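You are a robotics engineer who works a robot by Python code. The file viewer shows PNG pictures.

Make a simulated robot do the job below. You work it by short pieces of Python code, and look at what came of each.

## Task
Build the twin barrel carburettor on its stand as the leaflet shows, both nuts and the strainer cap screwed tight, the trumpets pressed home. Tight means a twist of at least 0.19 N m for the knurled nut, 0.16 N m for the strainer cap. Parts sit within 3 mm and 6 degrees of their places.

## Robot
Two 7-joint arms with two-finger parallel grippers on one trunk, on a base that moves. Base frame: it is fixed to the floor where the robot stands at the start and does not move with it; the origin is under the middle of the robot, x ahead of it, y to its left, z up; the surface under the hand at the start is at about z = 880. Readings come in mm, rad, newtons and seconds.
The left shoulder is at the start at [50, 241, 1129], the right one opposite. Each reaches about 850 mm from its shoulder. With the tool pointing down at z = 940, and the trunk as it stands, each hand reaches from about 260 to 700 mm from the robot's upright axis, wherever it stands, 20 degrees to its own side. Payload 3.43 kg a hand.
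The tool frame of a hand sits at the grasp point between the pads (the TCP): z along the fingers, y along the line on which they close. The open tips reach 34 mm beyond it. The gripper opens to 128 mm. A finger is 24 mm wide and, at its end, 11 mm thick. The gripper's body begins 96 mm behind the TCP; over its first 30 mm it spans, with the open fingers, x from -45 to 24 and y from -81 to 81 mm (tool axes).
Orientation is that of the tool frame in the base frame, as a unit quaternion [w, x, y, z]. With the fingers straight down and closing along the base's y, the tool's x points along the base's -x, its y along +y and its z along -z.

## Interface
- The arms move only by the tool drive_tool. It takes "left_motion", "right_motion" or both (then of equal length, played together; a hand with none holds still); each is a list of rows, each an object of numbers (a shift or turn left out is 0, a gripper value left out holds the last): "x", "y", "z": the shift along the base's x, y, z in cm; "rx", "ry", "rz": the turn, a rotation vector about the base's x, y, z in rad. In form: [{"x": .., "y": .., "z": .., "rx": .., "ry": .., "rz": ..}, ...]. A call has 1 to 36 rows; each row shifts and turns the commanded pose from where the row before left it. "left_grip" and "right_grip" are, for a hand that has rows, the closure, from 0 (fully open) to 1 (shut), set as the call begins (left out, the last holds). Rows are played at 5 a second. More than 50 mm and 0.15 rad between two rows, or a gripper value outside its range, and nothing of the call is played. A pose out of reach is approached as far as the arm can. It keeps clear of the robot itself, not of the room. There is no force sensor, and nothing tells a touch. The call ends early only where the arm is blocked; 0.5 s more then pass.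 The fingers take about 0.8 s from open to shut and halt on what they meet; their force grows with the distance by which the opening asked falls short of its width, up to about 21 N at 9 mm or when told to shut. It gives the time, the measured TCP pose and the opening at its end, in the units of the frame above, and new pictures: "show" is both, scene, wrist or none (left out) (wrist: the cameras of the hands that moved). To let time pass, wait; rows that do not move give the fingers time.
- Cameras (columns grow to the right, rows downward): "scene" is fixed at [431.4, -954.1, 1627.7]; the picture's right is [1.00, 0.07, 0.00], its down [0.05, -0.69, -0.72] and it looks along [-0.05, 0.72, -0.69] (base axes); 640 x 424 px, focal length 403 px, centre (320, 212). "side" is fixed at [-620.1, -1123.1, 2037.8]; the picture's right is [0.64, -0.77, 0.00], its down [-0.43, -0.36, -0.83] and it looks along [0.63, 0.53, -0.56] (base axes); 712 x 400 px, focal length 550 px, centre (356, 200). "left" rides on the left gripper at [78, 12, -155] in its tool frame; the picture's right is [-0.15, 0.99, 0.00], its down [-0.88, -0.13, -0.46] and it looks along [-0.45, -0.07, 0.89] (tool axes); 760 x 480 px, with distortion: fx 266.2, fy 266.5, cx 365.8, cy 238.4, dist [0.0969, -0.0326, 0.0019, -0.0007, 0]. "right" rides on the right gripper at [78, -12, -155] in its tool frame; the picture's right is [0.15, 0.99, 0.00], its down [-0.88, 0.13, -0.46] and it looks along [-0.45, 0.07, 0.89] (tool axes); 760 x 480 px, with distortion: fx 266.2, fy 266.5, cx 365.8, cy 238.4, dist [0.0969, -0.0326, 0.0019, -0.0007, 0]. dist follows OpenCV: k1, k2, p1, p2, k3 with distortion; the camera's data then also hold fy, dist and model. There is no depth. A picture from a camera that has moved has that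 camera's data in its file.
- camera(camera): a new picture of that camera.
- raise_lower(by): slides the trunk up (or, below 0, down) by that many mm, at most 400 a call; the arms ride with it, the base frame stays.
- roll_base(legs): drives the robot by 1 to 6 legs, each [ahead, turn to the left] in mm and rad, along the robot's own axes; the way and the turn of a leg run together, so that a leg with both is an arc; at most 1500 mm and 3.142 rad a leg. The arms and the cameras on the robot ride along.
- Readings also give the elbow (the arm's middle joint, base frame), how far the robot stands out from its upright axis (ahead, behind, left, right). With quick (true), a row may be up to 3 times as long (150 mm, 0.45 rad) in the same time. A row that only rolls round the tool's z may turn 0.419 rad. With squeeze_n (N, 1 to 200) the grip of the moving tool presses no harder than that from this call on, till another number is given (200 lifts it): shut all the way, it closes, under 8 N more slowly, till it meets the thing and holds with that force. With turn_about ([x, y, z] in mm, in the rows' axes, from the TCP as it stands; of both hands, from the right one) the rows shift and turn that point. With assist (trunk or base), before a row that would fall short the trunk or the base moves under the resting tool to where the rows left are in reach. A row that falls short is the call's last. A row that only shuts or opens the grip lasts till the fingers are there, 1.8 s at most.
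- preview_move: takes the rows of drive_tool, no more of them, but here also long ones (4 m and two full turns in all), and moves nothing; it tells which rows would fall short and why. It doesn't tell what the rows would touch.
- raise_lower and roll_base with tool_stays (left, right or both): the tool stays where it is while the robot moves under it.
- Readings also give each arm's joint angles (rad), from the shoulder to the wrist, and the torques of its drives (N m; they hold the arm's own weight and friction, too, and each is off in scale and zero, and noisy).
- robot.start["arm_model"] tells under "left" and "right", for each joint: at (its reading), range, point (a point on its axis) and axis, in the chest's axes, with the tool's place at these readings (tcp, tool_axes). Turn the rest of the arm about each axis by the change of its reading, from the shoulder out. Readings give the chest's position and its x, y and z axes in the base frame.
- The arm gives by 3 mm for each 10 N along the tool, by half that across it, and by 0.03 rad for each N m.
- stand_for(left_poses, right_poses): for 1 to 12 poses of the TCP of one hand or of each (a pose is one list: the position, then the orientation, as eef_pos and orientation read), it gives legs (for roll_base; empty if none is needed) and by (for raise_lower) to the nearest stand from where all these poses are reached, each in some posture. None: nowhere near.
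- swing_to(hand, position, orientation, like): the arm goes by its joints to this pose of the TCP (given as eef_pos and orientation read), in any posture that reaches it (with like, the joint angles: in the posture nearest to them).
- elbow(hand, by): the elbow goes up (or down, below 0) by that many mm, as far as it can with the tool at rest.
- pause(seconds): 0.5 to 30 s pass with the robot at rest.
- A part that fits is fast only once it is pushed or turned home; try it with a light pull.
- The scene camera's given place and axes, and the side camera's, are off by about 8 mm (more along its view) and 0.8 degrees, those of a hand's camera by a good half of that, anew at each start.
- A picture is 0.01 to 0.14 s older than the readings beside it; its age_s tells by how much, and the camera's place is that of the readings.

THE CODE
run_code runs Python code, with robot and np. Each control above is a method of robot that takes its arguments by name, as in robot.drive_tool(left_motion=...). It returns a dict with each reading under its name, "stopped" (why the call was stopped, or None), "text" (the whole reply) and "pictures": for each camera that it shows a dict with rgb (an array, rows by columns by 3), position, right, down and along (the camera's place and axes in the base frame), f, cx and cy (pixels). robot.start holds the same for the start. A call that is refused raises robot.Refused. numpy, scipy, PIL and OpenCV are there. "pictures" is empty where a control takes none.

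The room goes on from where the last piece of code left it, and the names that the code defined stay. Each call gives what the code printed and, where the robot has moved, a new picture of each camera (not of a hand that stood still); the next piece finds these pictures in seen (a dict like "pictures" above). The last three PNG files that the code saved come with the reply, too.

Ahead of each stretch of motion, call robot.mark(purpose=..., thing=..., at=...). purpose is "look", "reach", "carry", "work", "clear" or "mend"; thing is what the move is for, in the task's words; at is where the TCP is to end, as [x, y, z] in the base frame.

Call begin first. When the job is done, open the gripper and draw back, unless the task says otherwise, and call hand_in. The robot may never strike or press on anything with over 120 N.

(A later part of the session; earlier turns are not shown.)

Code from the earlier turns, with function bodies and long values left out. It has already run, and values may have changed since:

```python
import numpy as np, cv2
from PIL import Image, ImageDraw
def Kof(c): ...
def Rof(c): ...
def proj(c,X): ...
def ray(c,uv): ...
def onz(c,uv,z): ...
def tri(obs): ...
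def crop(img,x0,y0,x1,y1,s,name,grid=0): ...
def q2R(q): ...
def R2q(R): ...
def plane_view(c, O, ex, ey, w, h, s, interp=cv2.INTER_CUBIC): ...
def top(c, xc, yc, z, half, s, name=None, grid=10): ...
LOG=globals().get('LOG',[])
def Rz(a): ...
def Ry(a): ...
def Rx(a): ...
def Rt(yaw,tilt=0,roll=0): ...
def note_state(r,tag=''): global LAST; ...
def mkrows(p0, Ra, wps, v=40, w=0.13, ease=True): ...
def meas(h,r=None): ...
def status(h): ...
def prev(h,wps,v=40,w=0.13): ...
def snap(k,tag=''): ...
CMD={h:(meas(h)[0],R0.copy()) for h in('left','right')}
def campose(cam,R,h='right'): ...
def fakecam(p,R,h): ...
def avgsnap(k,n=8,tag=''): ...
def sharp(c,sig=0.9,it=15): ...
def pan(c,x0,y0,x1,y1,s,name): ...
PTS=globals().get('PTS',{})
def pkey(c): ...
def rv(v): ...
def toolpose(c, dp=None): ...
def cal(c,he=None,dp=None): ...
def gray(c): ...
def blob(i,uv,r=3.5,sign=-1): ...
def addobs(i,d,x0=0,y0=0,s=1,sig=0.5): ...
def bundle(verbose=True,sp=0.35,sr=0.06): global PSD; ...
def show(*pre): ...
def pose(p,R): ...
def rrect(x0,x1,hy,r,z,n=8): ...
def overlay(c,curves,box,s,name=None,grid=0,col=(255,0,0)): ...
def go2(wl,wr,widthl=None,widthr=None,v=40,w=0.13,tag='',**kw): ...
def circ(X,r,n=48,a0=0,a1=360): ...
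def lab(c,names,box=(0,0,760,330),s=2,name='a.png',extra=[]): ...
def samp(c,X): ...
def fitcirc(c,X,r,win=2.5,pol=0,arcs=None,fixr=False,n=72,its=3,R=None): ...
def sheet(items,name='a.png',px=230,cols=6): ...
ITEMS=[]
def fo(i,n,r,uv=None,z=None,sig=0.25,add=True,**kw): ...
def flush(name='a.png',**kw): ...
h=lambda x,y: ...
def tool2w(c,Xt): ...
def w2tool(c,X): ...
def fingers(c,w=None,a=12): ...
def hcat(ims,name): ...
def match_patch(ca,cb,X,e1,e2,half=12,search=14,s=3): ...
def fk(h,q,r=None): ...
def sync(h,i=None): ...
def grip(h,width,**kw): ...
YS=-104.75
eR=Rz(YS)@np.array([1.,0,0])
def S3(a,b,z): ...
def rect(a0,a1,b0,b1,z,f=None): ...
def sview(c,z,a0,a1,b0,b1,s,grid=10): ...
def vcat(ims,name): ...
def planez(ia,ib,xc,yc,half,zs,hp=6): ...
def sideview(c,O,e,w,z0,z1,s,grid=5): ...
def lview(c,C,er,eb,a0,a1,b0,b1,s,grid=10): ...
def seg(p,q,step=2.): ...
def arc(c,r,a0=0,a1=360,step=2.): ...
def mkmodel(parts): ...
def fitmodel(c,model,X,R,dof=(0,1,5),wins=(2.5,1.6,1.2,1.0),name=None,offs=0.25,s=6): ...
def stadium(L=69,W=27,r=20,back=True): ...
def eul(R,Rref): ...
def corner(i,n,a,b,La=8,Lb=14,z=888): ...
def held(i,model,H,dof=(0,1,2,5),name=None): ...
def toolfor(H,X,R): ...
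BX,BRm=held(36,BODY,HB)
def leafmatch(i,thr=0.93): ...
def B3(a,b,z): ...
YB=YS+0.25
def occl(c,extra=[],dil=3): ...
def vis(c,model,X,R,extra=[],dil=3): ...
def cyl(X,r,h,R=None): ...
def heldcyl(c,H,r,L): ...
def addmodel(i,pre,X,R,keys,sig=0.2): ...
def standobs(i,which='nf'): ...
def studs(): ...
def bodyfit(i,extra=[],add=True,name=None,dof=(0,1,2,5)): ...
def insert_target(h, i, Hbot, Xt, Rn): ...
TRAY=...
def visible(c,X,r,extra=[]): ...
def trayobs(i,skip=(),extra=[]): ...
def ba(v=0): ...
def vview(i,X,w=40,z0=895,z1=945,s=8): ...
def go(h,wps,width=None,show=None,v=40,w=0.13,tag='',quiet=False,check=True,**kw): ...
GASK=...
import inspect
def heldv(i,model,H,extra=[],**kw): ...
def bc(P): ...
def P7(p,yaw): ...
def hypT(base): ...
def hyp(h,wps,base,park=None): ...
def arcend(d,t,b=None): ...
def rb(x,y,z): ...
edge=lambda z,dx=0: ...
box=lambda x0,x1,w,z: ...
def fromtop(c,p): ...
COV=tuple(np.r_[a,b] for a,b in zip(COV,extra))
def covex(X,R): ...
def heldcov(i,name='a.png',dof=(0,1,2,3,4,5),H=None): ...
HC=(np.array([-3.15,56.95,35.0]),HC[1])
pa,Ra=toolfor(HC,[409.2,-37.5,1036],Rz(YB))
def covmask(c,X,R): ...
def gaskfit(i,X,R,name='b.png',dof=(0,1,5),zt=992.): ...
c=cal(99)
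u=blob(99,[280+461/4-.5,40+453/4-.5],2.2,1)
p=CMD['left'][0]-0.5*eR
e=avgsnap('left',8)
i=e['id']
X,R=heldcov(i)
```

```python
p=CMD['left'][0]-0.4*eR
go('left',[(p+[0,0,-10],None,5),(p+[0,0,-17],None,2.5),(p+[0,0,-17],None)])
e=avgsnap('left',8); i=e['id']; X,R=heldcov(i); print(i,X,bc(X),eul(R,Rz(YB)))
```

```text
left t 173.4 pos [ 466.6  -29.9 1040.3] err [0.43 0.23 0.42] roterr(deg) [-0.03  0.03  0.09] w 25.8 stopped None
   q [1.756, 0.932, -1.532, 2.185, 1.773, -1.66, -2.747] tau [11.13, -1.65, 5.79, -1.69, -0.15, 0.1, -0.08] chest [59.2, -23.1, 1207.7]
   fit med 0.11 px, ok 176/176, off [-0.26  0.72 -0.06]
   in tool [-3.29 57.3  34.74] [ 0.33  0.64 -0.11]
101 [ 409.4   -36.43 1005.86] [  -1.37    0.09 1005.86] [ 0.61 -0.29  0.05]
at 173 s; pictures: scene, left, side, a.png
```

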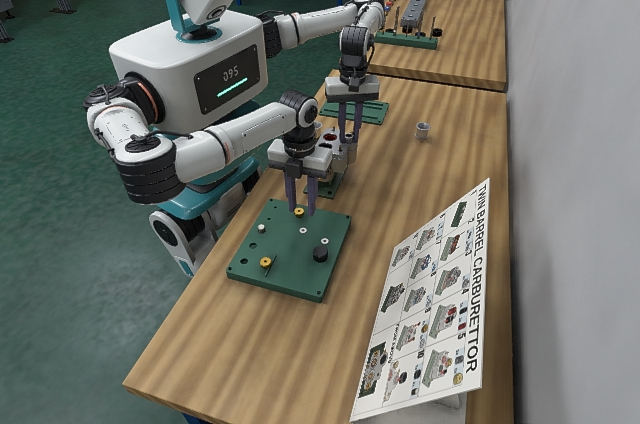

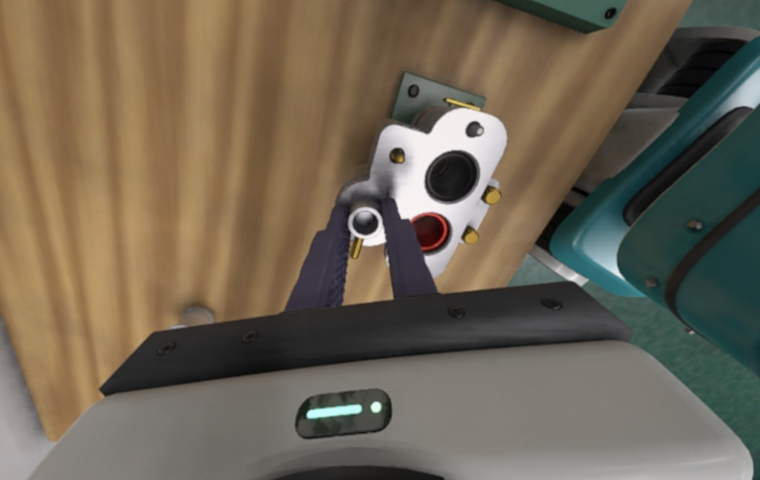

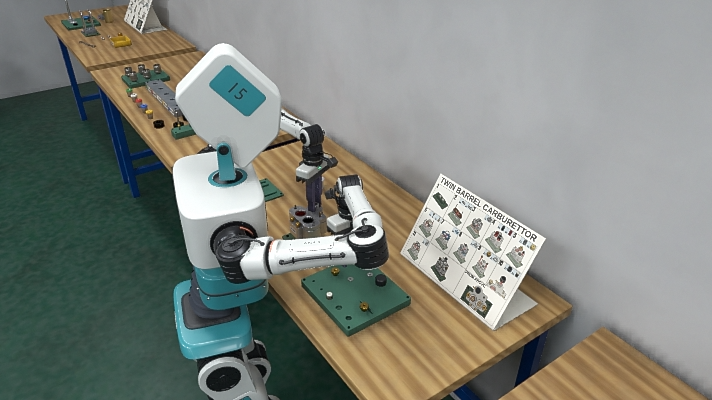

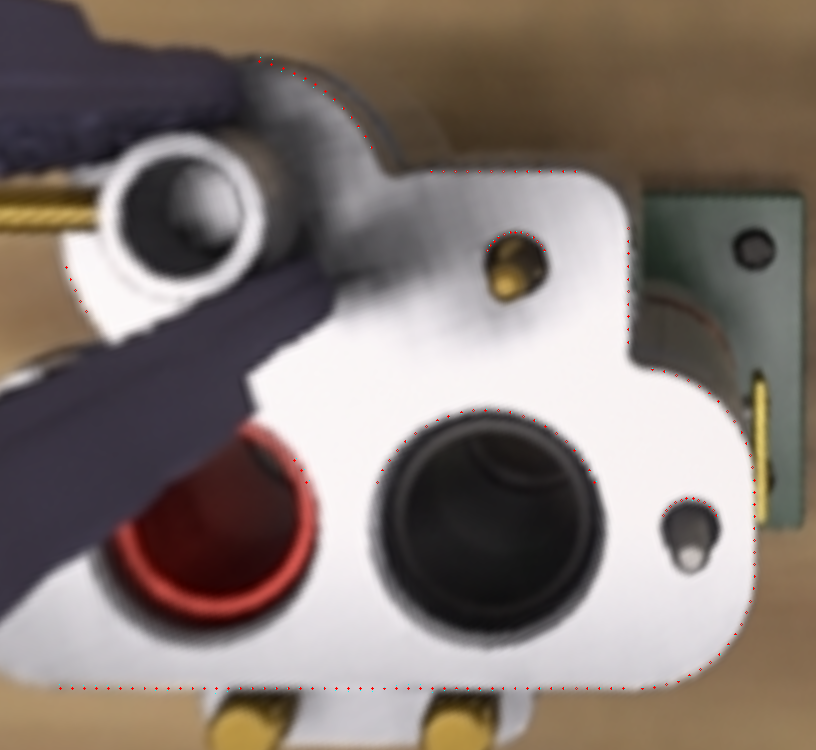

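```python
p=CMD['left'][0]
go('left',[(p+[0,0,-6],None,2),(p+[0,0,-6],None)])
e=avgsnap('left',8); i=e['id']; X,R=heldcov(i); print(i,X,bc(X),eul(R,Rz(YB)))
```

```text
left t 174.4 pos [ 467.6  -30.9 1040.1] err [ 1.43 -0.77  6.22] roterr(deg) [-0.14  0.27  0.09] w 25.8 stopped None
   q [1.752, 0.937, -1.545, 2.185, 1.765, -1.644, -2.756] tau [8.18, -1.61, 2.61, -0.23, 0.13, 0.29, 0.06] chest [59.4, -23.7, 1211.5]
   fit med 0.13 px, ok 176/176, off [-0.21  0.74 -0.04]
   in tool [-3.37 57.4  34.36] [-0.27  0.91 -0.04]
102 [ 410.19  -37.51 1006.23] [  -0.53    1.13 1006.23] [0.62 0.36 0.01]
at 174 s; pictures: scene, side, a.png
```

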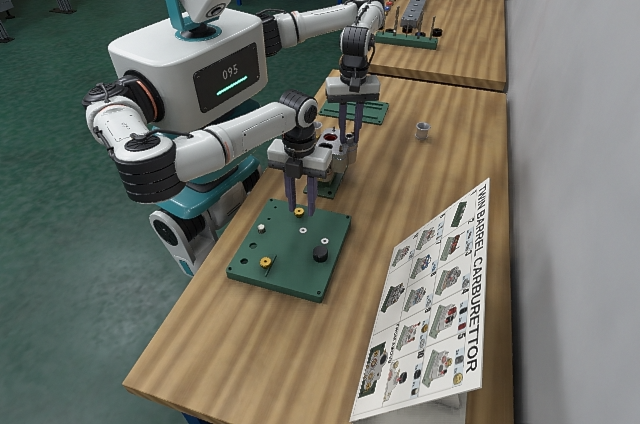

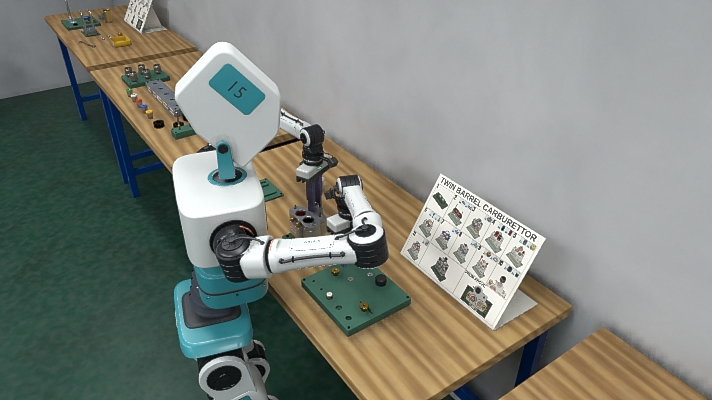

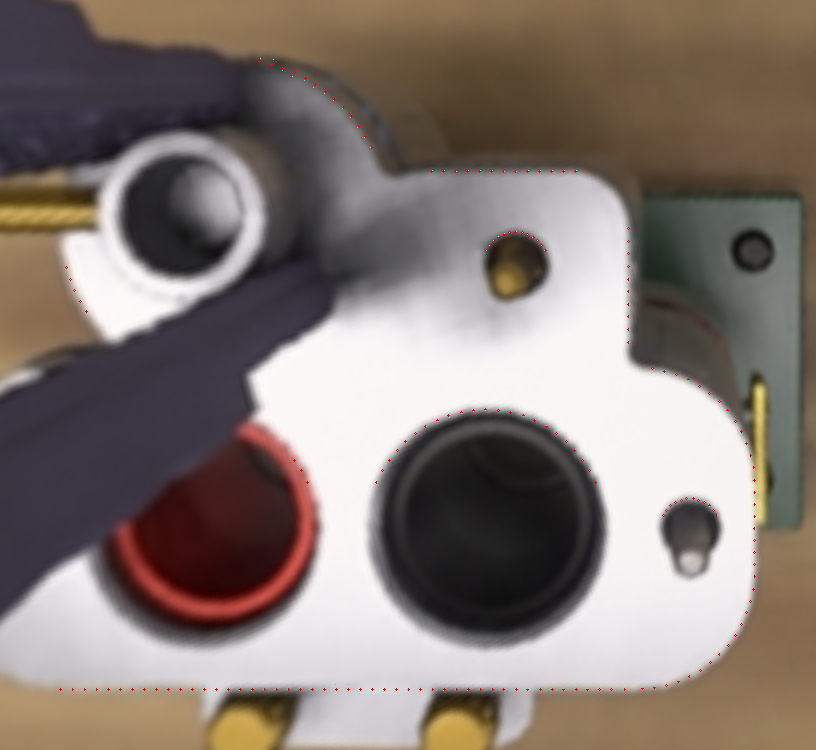

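```python
c=cal(94)
cv=[circ(B3(-19.5,51,992),21.5),circ(B3(-24,0,998),17.6),circ(B3(24,0,998),17.6),np.array([B3(-58,0,z) for z in(992,1017)]),np.array([B3(58,0,z) for z in(992,1017)]),np.array([B3(29,44,z) for z in(992,1018)])]+[(np.array([BX[0],BX[1],992])+GASK[0][k]@Rz(YB).T)[None] for k in np.where(GASK[2]==0)[0][::6]]
a=overlay(sharp(c),[],(5,190,215,370),7,'a.png',10); overlay(sharp(c),cv,(5,190,215,370),7,'b.png',10)
Image.fromarray(sharp(LOG[102])['rgb'][90:260,330:520]).resize((1520,1360),Image.LANCZOS).save('c.png')
print([ (k,PTS[k]) for k in PTS if k.startswith(('fl','B_'))])
```

```text
[('flo', array([ 420.66, -264.33,  930.22])), ('B_sL', array([423.44,  18.6 , 988.18])), ('B_sR', array([394.11, -95.51, 988.19])), ('B_fl', array([463.86, -32.14, 988.19])), ('B_jL', array([378.88, -11.9 , 988.19])), ('floh', array([ 421.3 , -264.39,  931.47]))]
at 174 s; pictures: a.png, b.png, c.png
```

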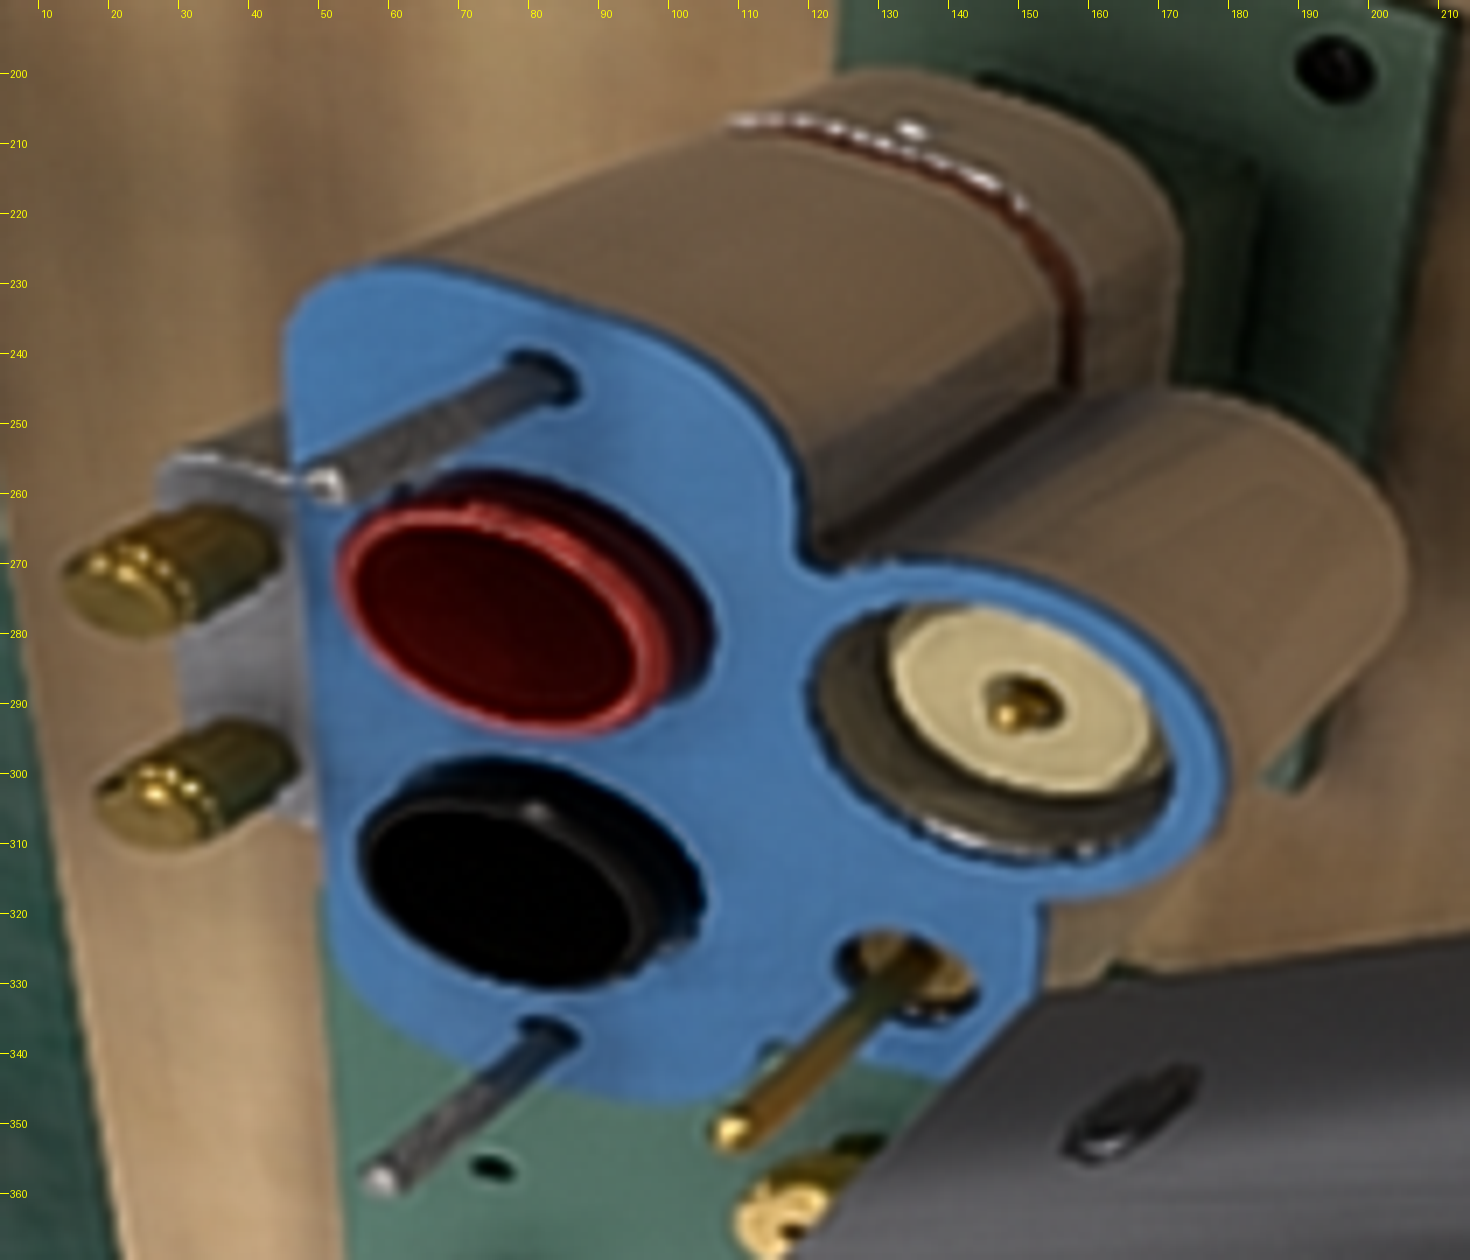

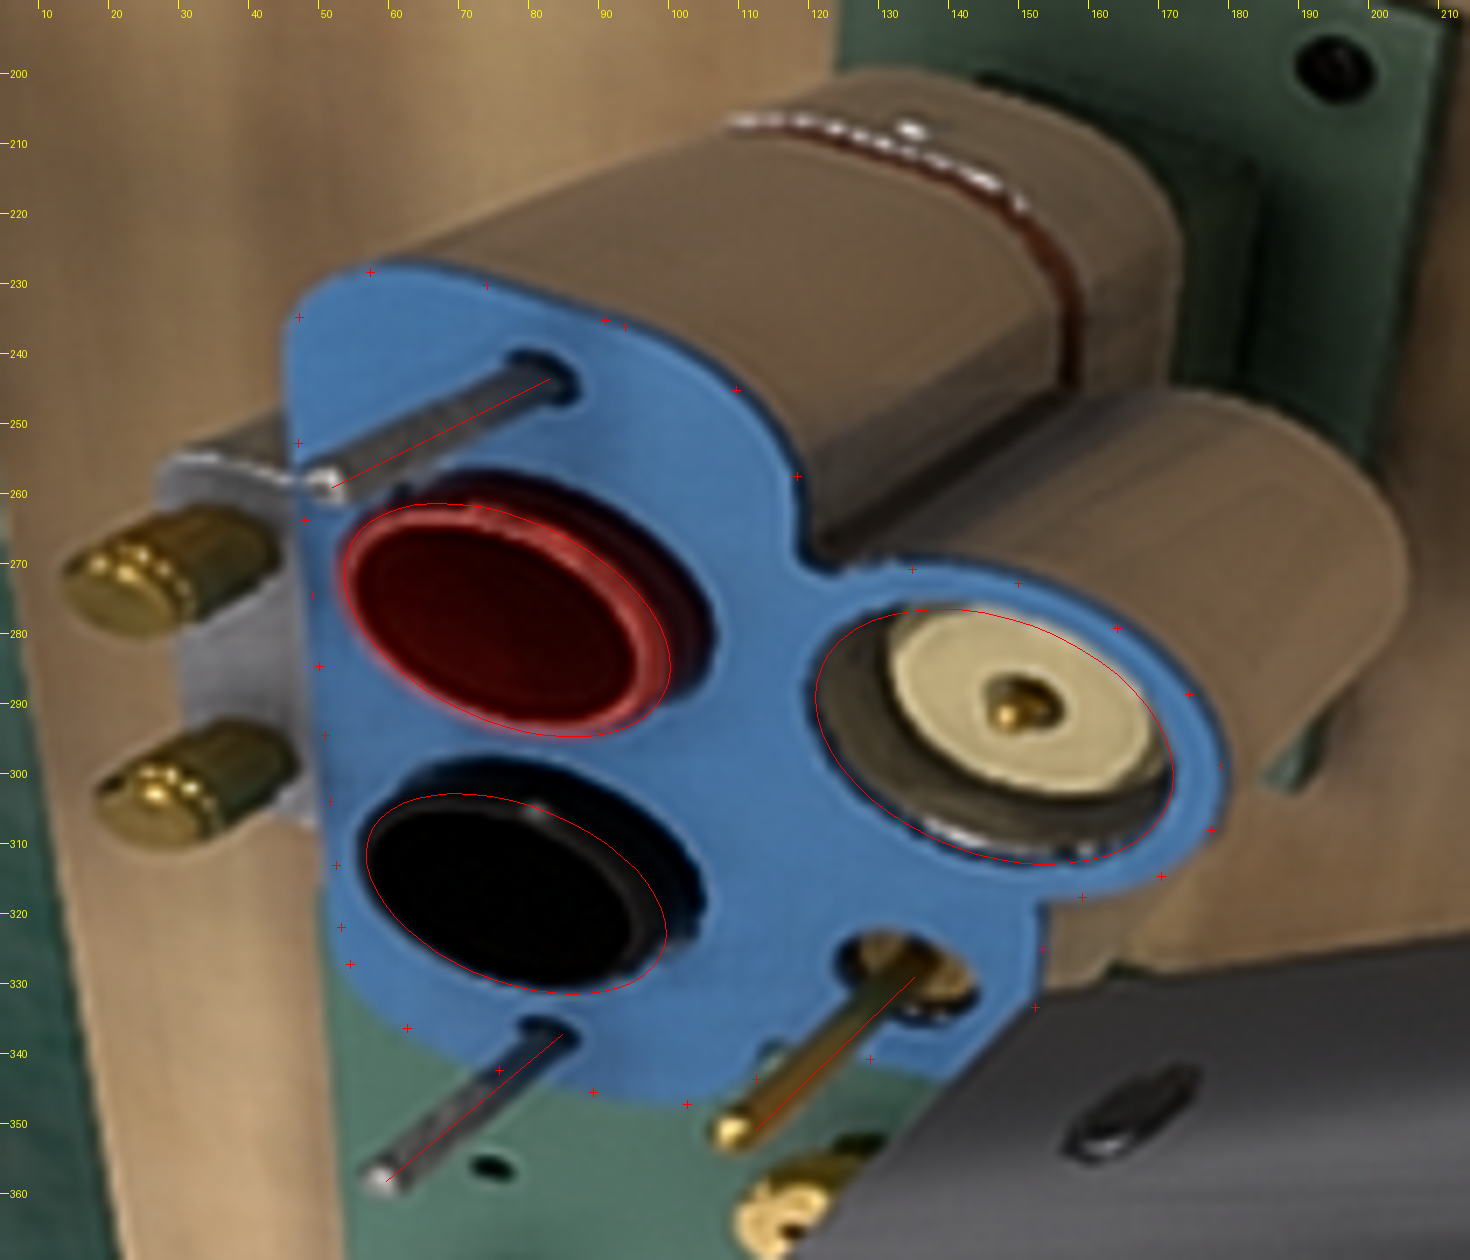

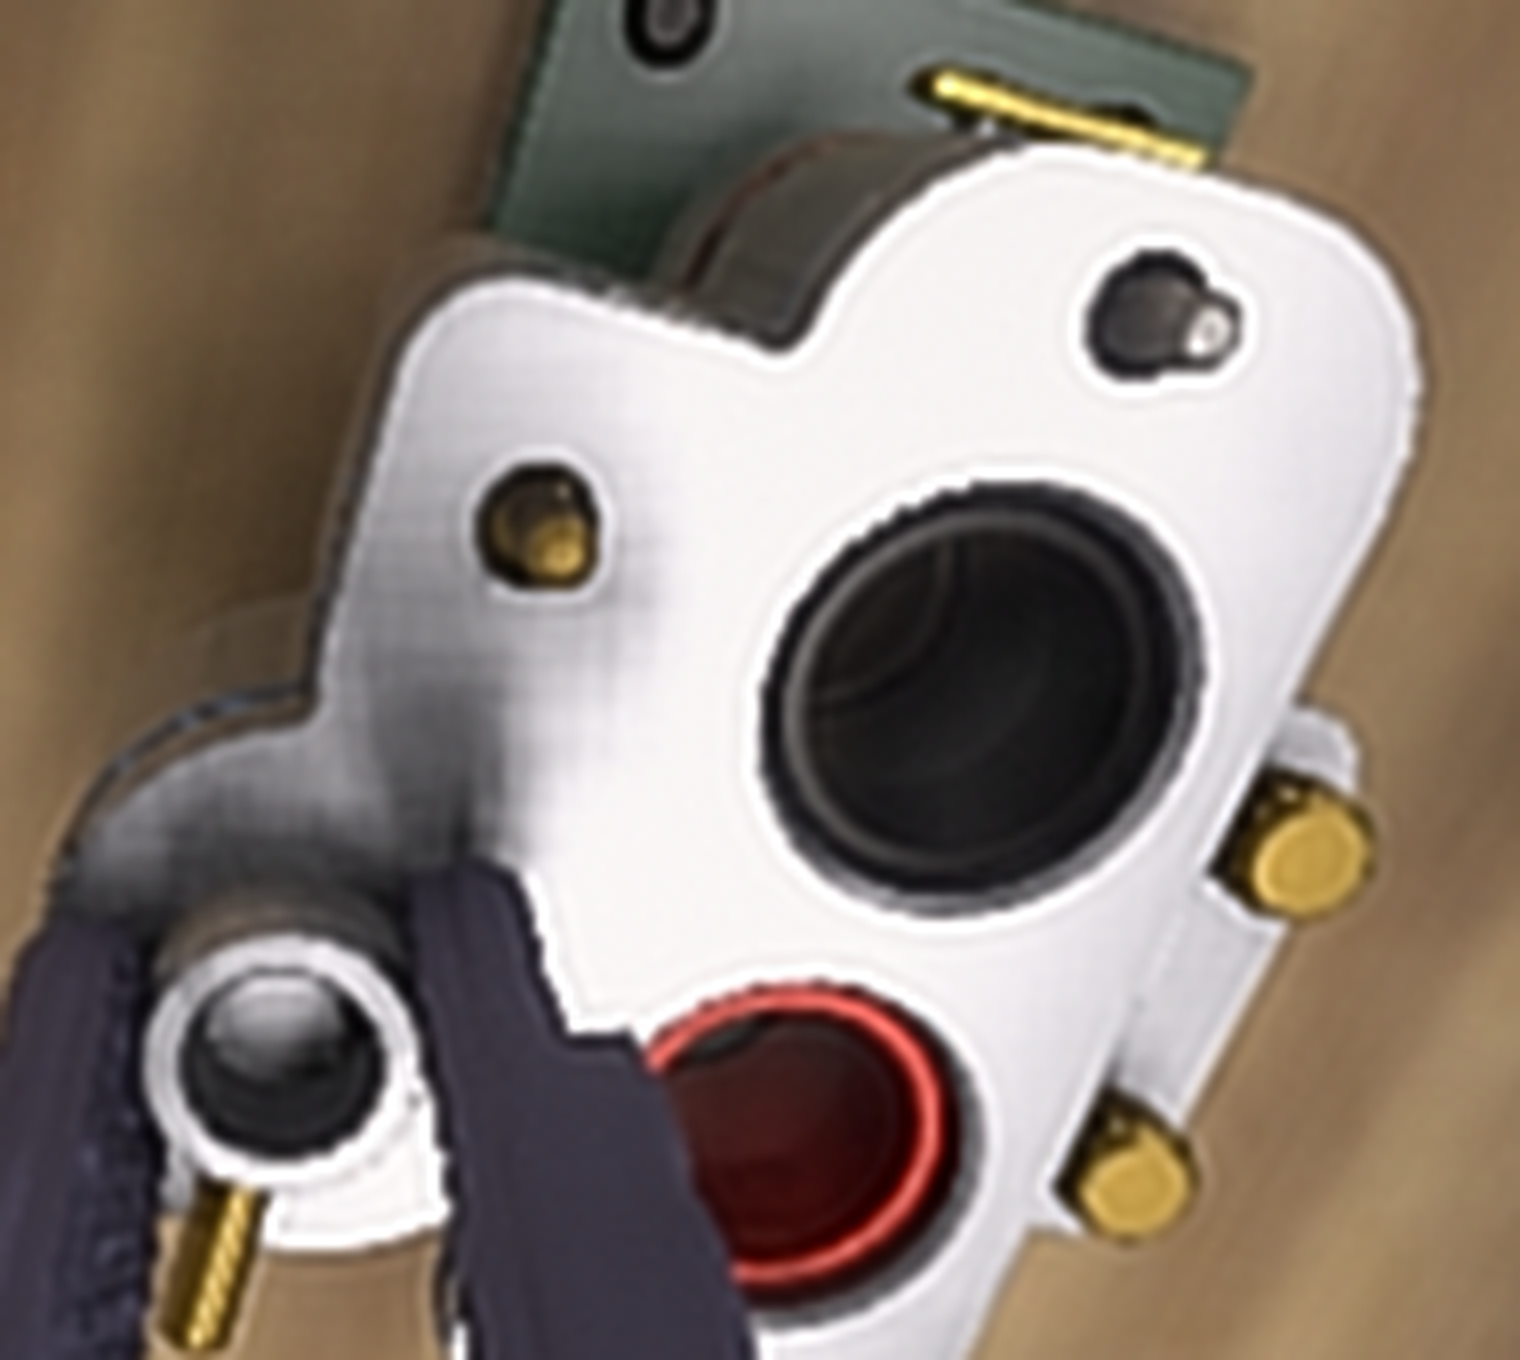

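```python
robot.mark(purpose='clear',thing='cover',at=[466.,-30.,1080.])
p=CMD['left'][0]
go('left',[(p+[0,0,5.5],None),(p+[0,0,5.5],None),(p+[0,0,6.5],None),(p+[0,0,9],None)],width=42)
e=avgsnap('left',10); i=e['id']; c=cal(i)
X0=np.array([BX[0],BX[1],1004.5]); R0c=Rz(YB)
X,R=fitmodel(c,vis(c,COV,X0,R0c,covex(X0,R0c),2),X0,R0c,dof=(0,1,2,3,4,5),name='a.png'); print(i,X,bc(X),eul(R,Rz(YB)))
```

```text
left t 175.5 pos [ 465.6  -31.5 1043.6] err [-0.57 -1.37  0.72] roterr(deg) [ 0.07 -0.2   0.09] w 41.5 stopped None
   q [1.761, 0.929, -1.539, 2.19, 1.772, -1.656, -2.742] tau [11.9, -2.3, 5.53, -2.01, -0.14, -0.05, -0.01] chest [59.8, -23.9, 1211.3]
   fit med 0.14 px, ok 183/183, off [-0.18  0.71 -0.11]
103 [ 409.39  -37.65 1005.49] [  -0.19    0.39 1005.49] [ 0.34 -0.03  0.19]
at 176 s; pictures: scene, left, side, a.png
```

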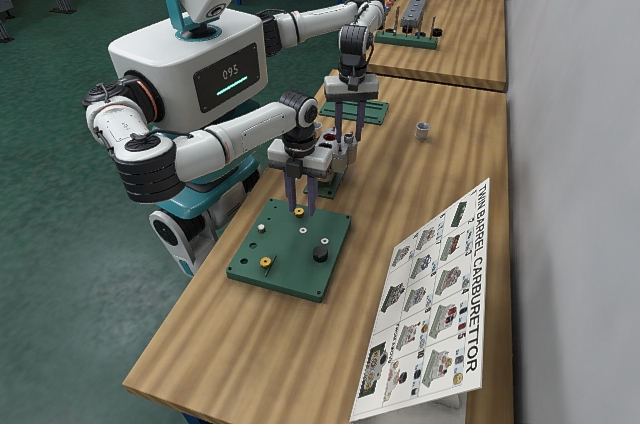

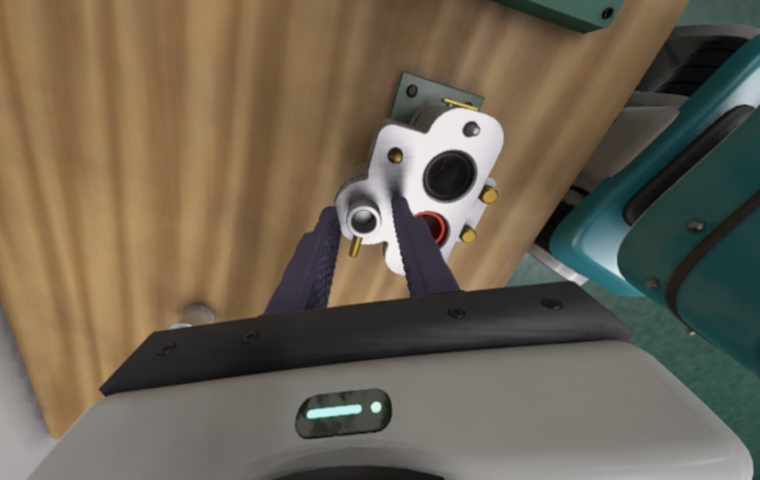

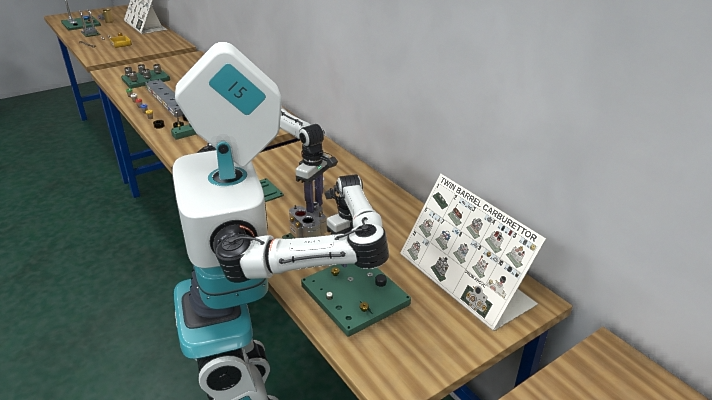

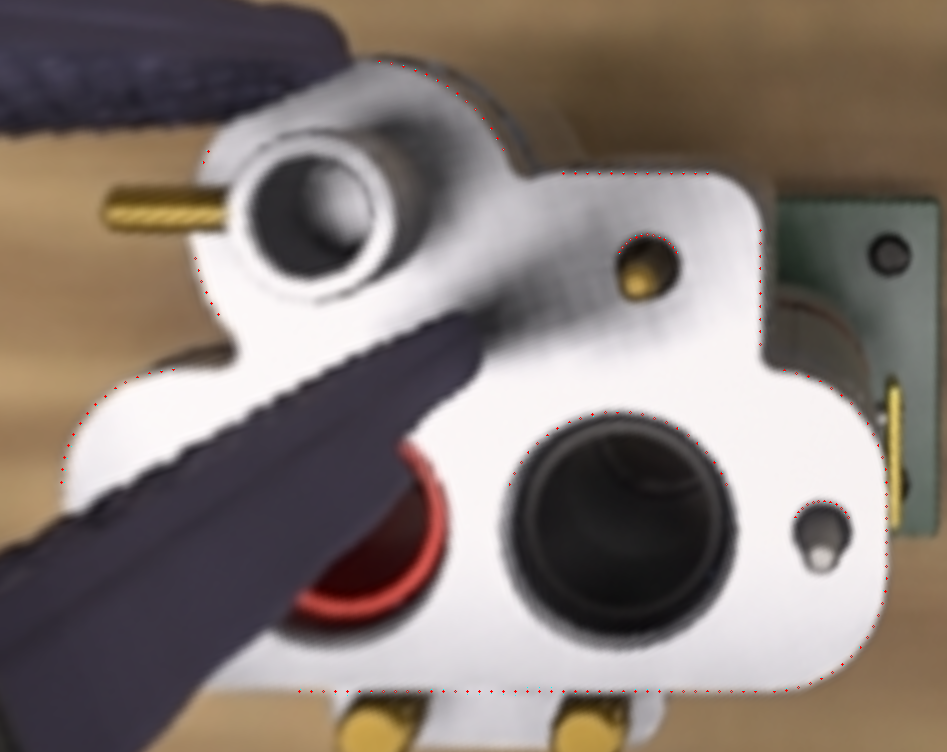

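```python
p=CMD['left'][0]
go('left',[(p+[0,0,36],None,36)],quiet=True)
robot.mark(purpose='clear',thing='cover',at=[665.,110.,1040.])
go('left',[([530,15,1085],Rt(-200),40),([600,62,1072],Rt(-135),40),([665,110,1040],Rt(-72),40)],w=0.148,width=64)
e=avgsnap('left',12); i=e['id']; print(i); c=cal(i)
uv=proj(c,B3(0,20,985))[0].astype(int); print(uv)
x0=max(uv[0]-100,0); overlay(sharp(c),[],(x0,uv[1]-90,x0+210,uv[1]+90),7,'a.png',10)
```

```text
left t 181.3 pos [ 664.3  111.  1040.6] err [-0.7  1.   0.6] roterr(deg) [-0.3   0.36 -0.02] w 63.5 stopped None
   q [1.841, 1.206, -1.714, 1.621, 1.679, -1.676, -0.314] tau [12.04, -3.25, 6.72, -0.93, -0.22, 0.01, -0.07] chest [60.3, -24.0, 1210.9]
104
[108 311]
at 181 s; pictures: scene, left, side, a.png
```

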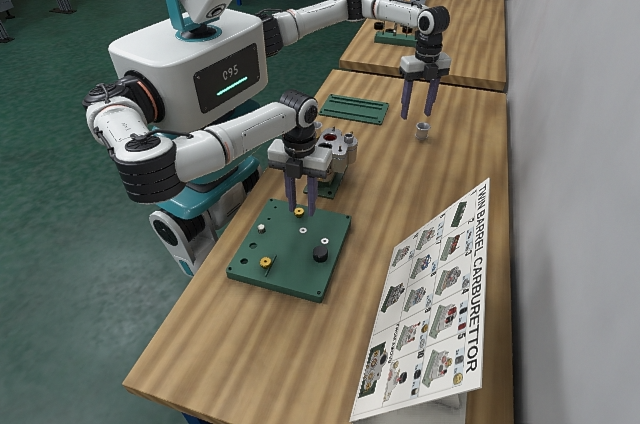

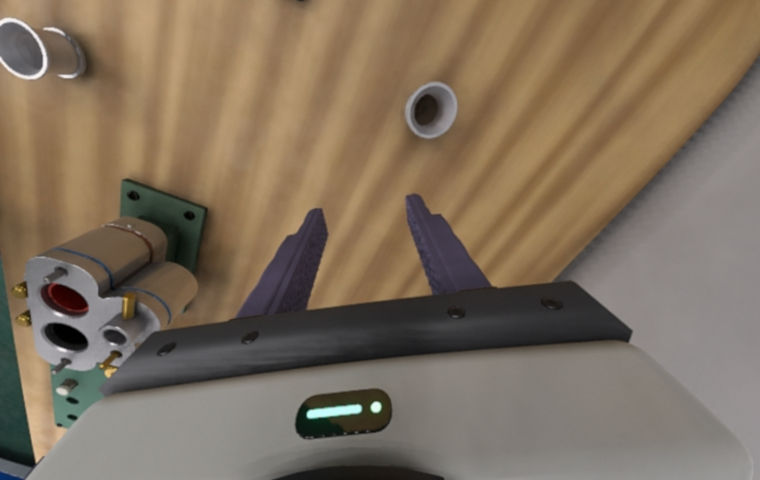

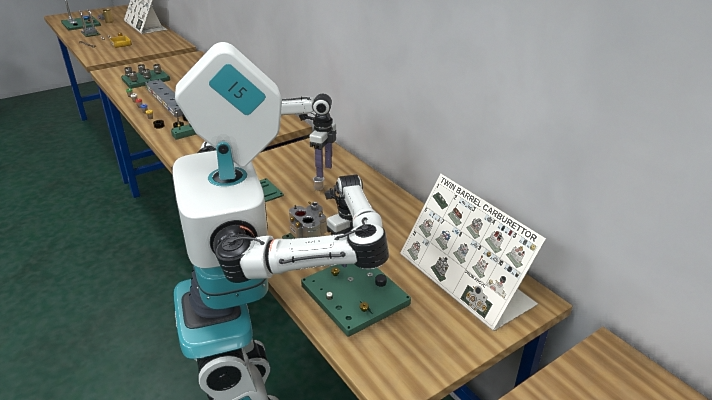

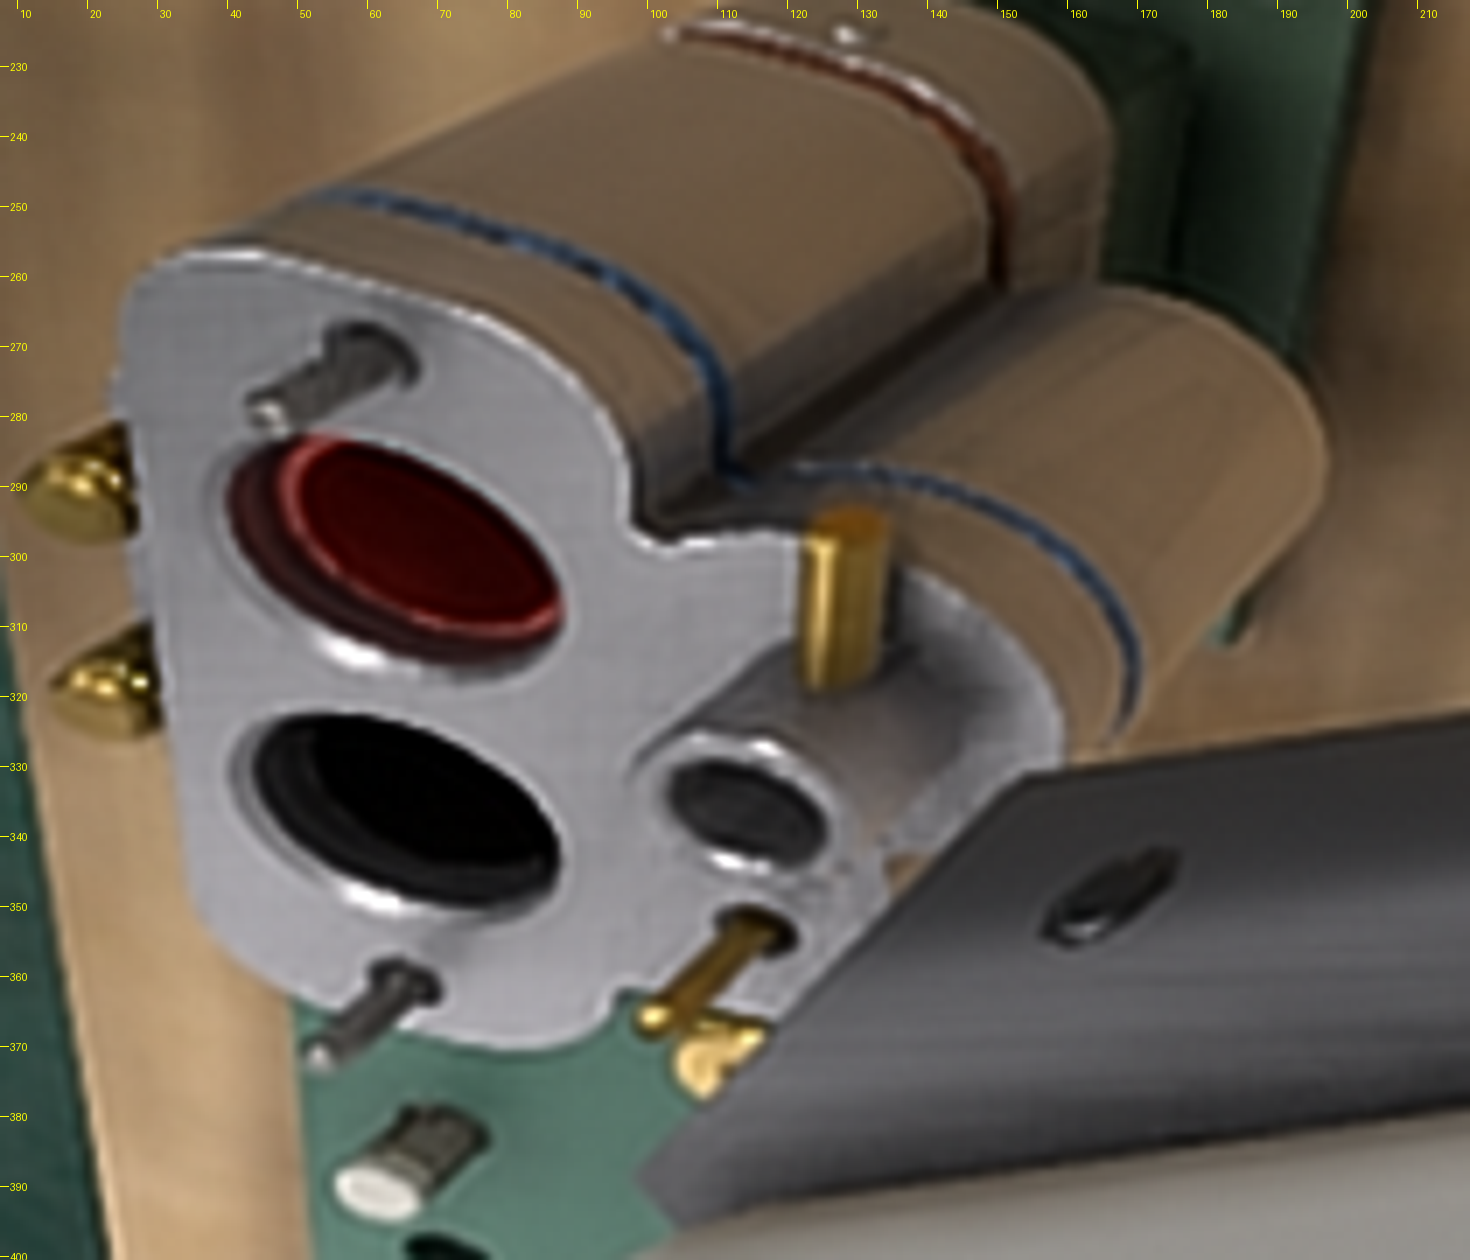

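```python
robot.mark(purpose='reach',thing='washer',at=[358.9,-280.7,939.5])
r=robot.roll_base(legs=[[-54,0.30]],tool_stays='both'); note_state(r); print(r['stopped'],r['robot x, y, heading']); status('left'); status('right')
sync('left'); sync('right')
e=avgsnap('right',12); iW=e['id']; print(iW); c=cal(iW)
eL=avgsnap('left',12); iL0=eL['id']
Image.fromarray(sharp(e)['rgb'][0:330,130:630]).resize((1500,990),Image.LANCZOS).save('a.png')
print(TRAY); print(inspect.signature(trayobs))
```

```text
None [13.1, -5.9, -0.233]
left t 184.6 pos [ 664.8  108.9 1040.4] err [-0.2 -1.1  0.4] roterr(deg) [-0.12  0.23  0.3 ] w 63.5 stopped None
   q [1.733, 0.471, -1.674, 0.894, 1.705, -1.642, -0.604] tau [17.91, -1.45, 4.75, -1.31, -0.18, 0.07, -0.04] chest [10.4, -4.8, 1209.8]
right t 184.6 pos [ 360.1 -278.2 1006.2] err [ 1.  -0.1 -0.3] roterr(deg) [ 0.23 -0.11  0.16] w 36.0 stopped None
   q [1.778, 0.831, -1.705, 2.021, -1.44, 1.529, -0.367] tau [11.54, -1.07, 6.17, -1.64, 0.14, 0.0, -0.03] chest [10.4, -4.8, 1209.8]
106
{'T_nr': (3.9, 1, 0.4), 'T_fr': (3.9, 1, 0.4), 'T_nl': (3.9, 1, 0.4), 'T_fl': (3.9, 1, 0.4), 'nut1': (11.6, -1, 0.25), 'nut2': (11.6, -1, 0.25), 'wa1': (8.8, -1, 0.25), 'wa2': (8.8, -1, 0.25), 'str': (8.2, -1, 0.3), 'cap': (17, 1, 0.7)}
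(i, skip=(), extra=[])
at 185 s; pictures: scene, side, a.png
```

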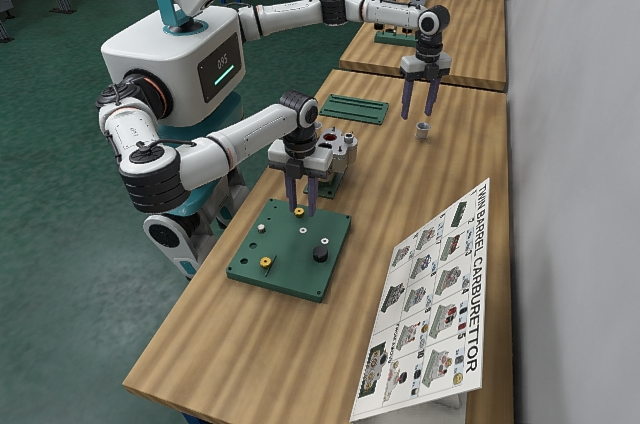

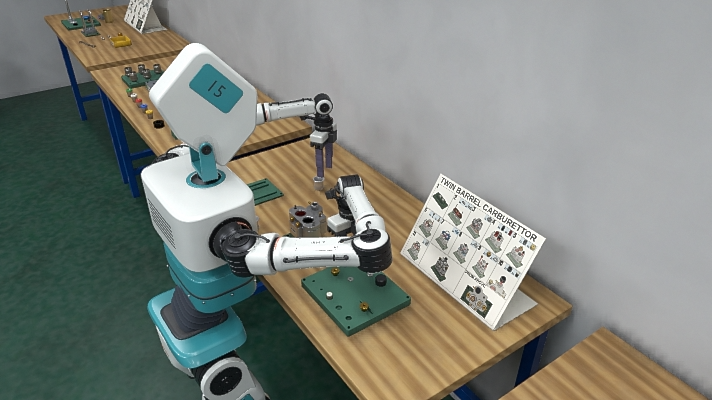

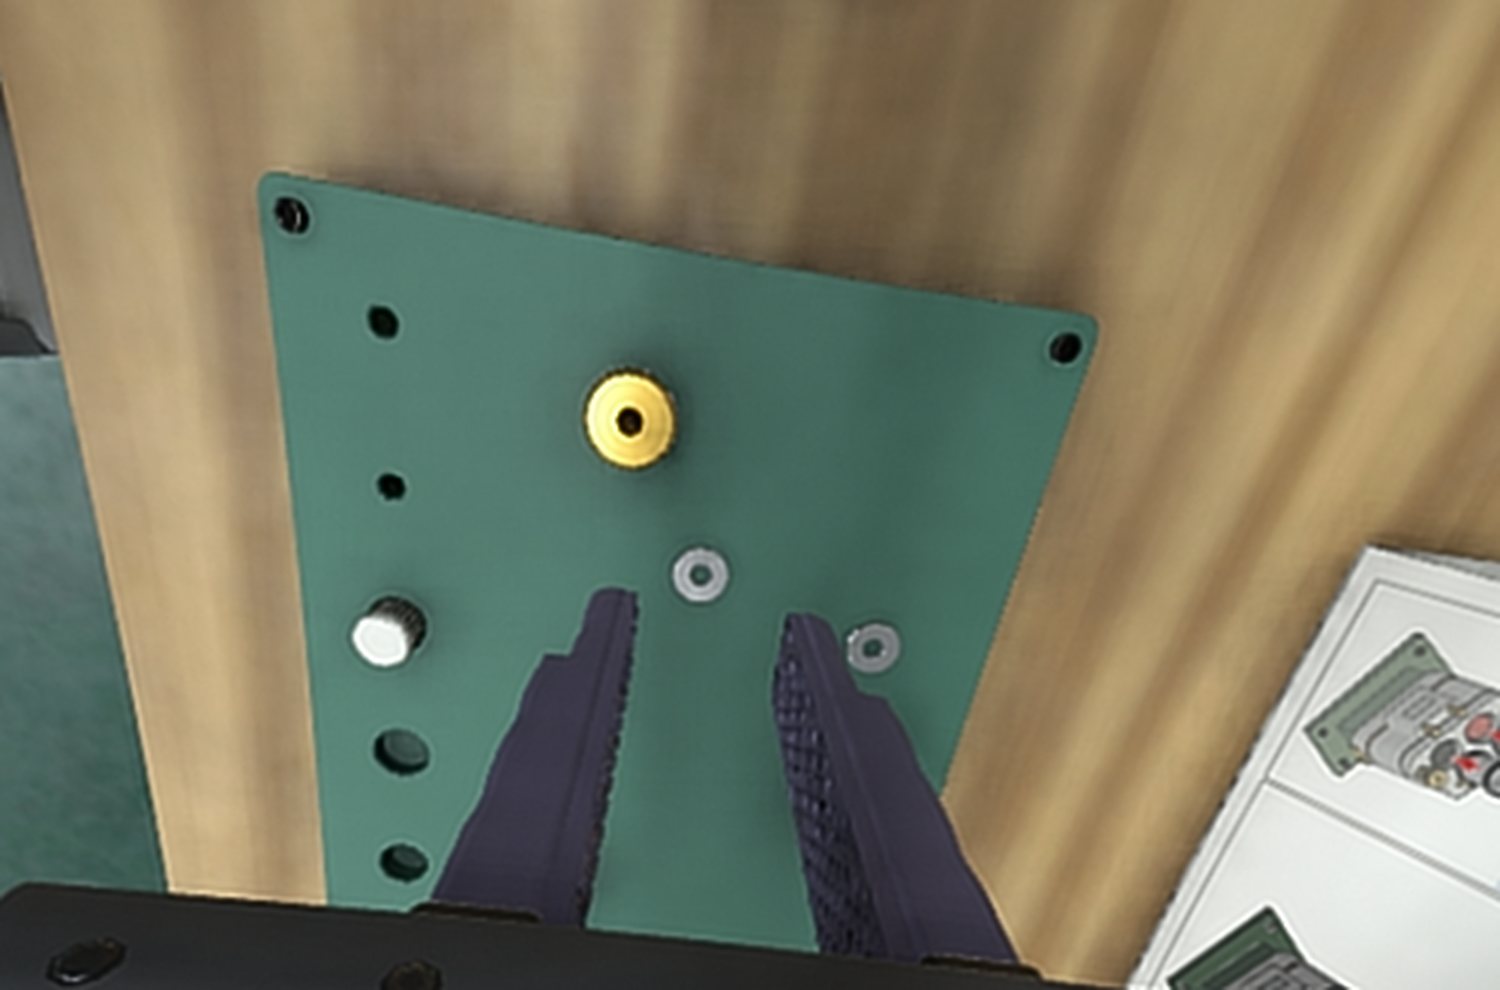

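```python
BASE=(13.1,-5.9,-13.35)
c=cal(iW)
for n,r_ in (('wa1',8.8),('wa2',8.8),('nut1',12.3)):
    X_,r2,rms,E=fitcirc(c,PTS[n],r_,win=2.5,pol=-1); print(n,X_,r2,PTS[n]); ITEMS.append((c,X_,r2,E,n))
    if n=='wa1': W1=X_
ITEMS.clear()
Rs=Rt(YS)
go('right',[([W1[0],W1[1],962],Rs,25),([W1[0],W1[1],943],Rs,10),([W1[0],W1[1],943],Rs)],width=30)
e=avgsnap('right',10); i=e['id']; c=cal(i)
X_,r2,rms,E=fitcirc(c,W1,8.8,win=2.5,pol=-1); print(i,X_,r2,w2tool(c,X_)); ITEMS.append((c,X_,r2,E,'o'))
X2,r3,rms,E=fitcirc(c,X_,3.3,win=1.5,pol=1); print(X2,r3); ITEMS.append((c,X2,r3,E,'i')); flush('b.png',px=400)
Image.fromarray(sharp(e)['rgb'][150:270,300:440]).resize((1120,960),Image.LANCZOS).save('a.png')
```

```text
wa1 [ 358.7  -279.98  907.08] 8.76985044944287 [ 358.82 -280.89  907.08]
wa2 [ 414.33 -312.51  907.08] 8.888162342269993 [ 414.52 -313.39  907.08]
nut1 [ 344.96 -229.32  923.75] 11.685828160321746 [ 345.14 -230.15  923.75]
right t 185.8 pos [ 359.3 -280.7  943.1] err [ 0.6  -0.72  0.1 ] roterr(deg) [-0.16  0.02 -0.04] w 30.0 stopped None
   q [1.653, 0.829, -1.77, 2.025, -1.583, 1.424, -0.354] tau [11.65, -0.18, 6.1, -0.54, 0.08, -0.11, 0.0] chest [10.4, -4.9, 1209.8]
108 [ 358.99 -280.97  907.08] 8.910951576826989 [[-0.22 -0.72 36.02]]
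[ 358.97 -280.93  907.08] 3.5512390219866554
at 186 s; pictures: scene, right, side, b.png, a.png
```

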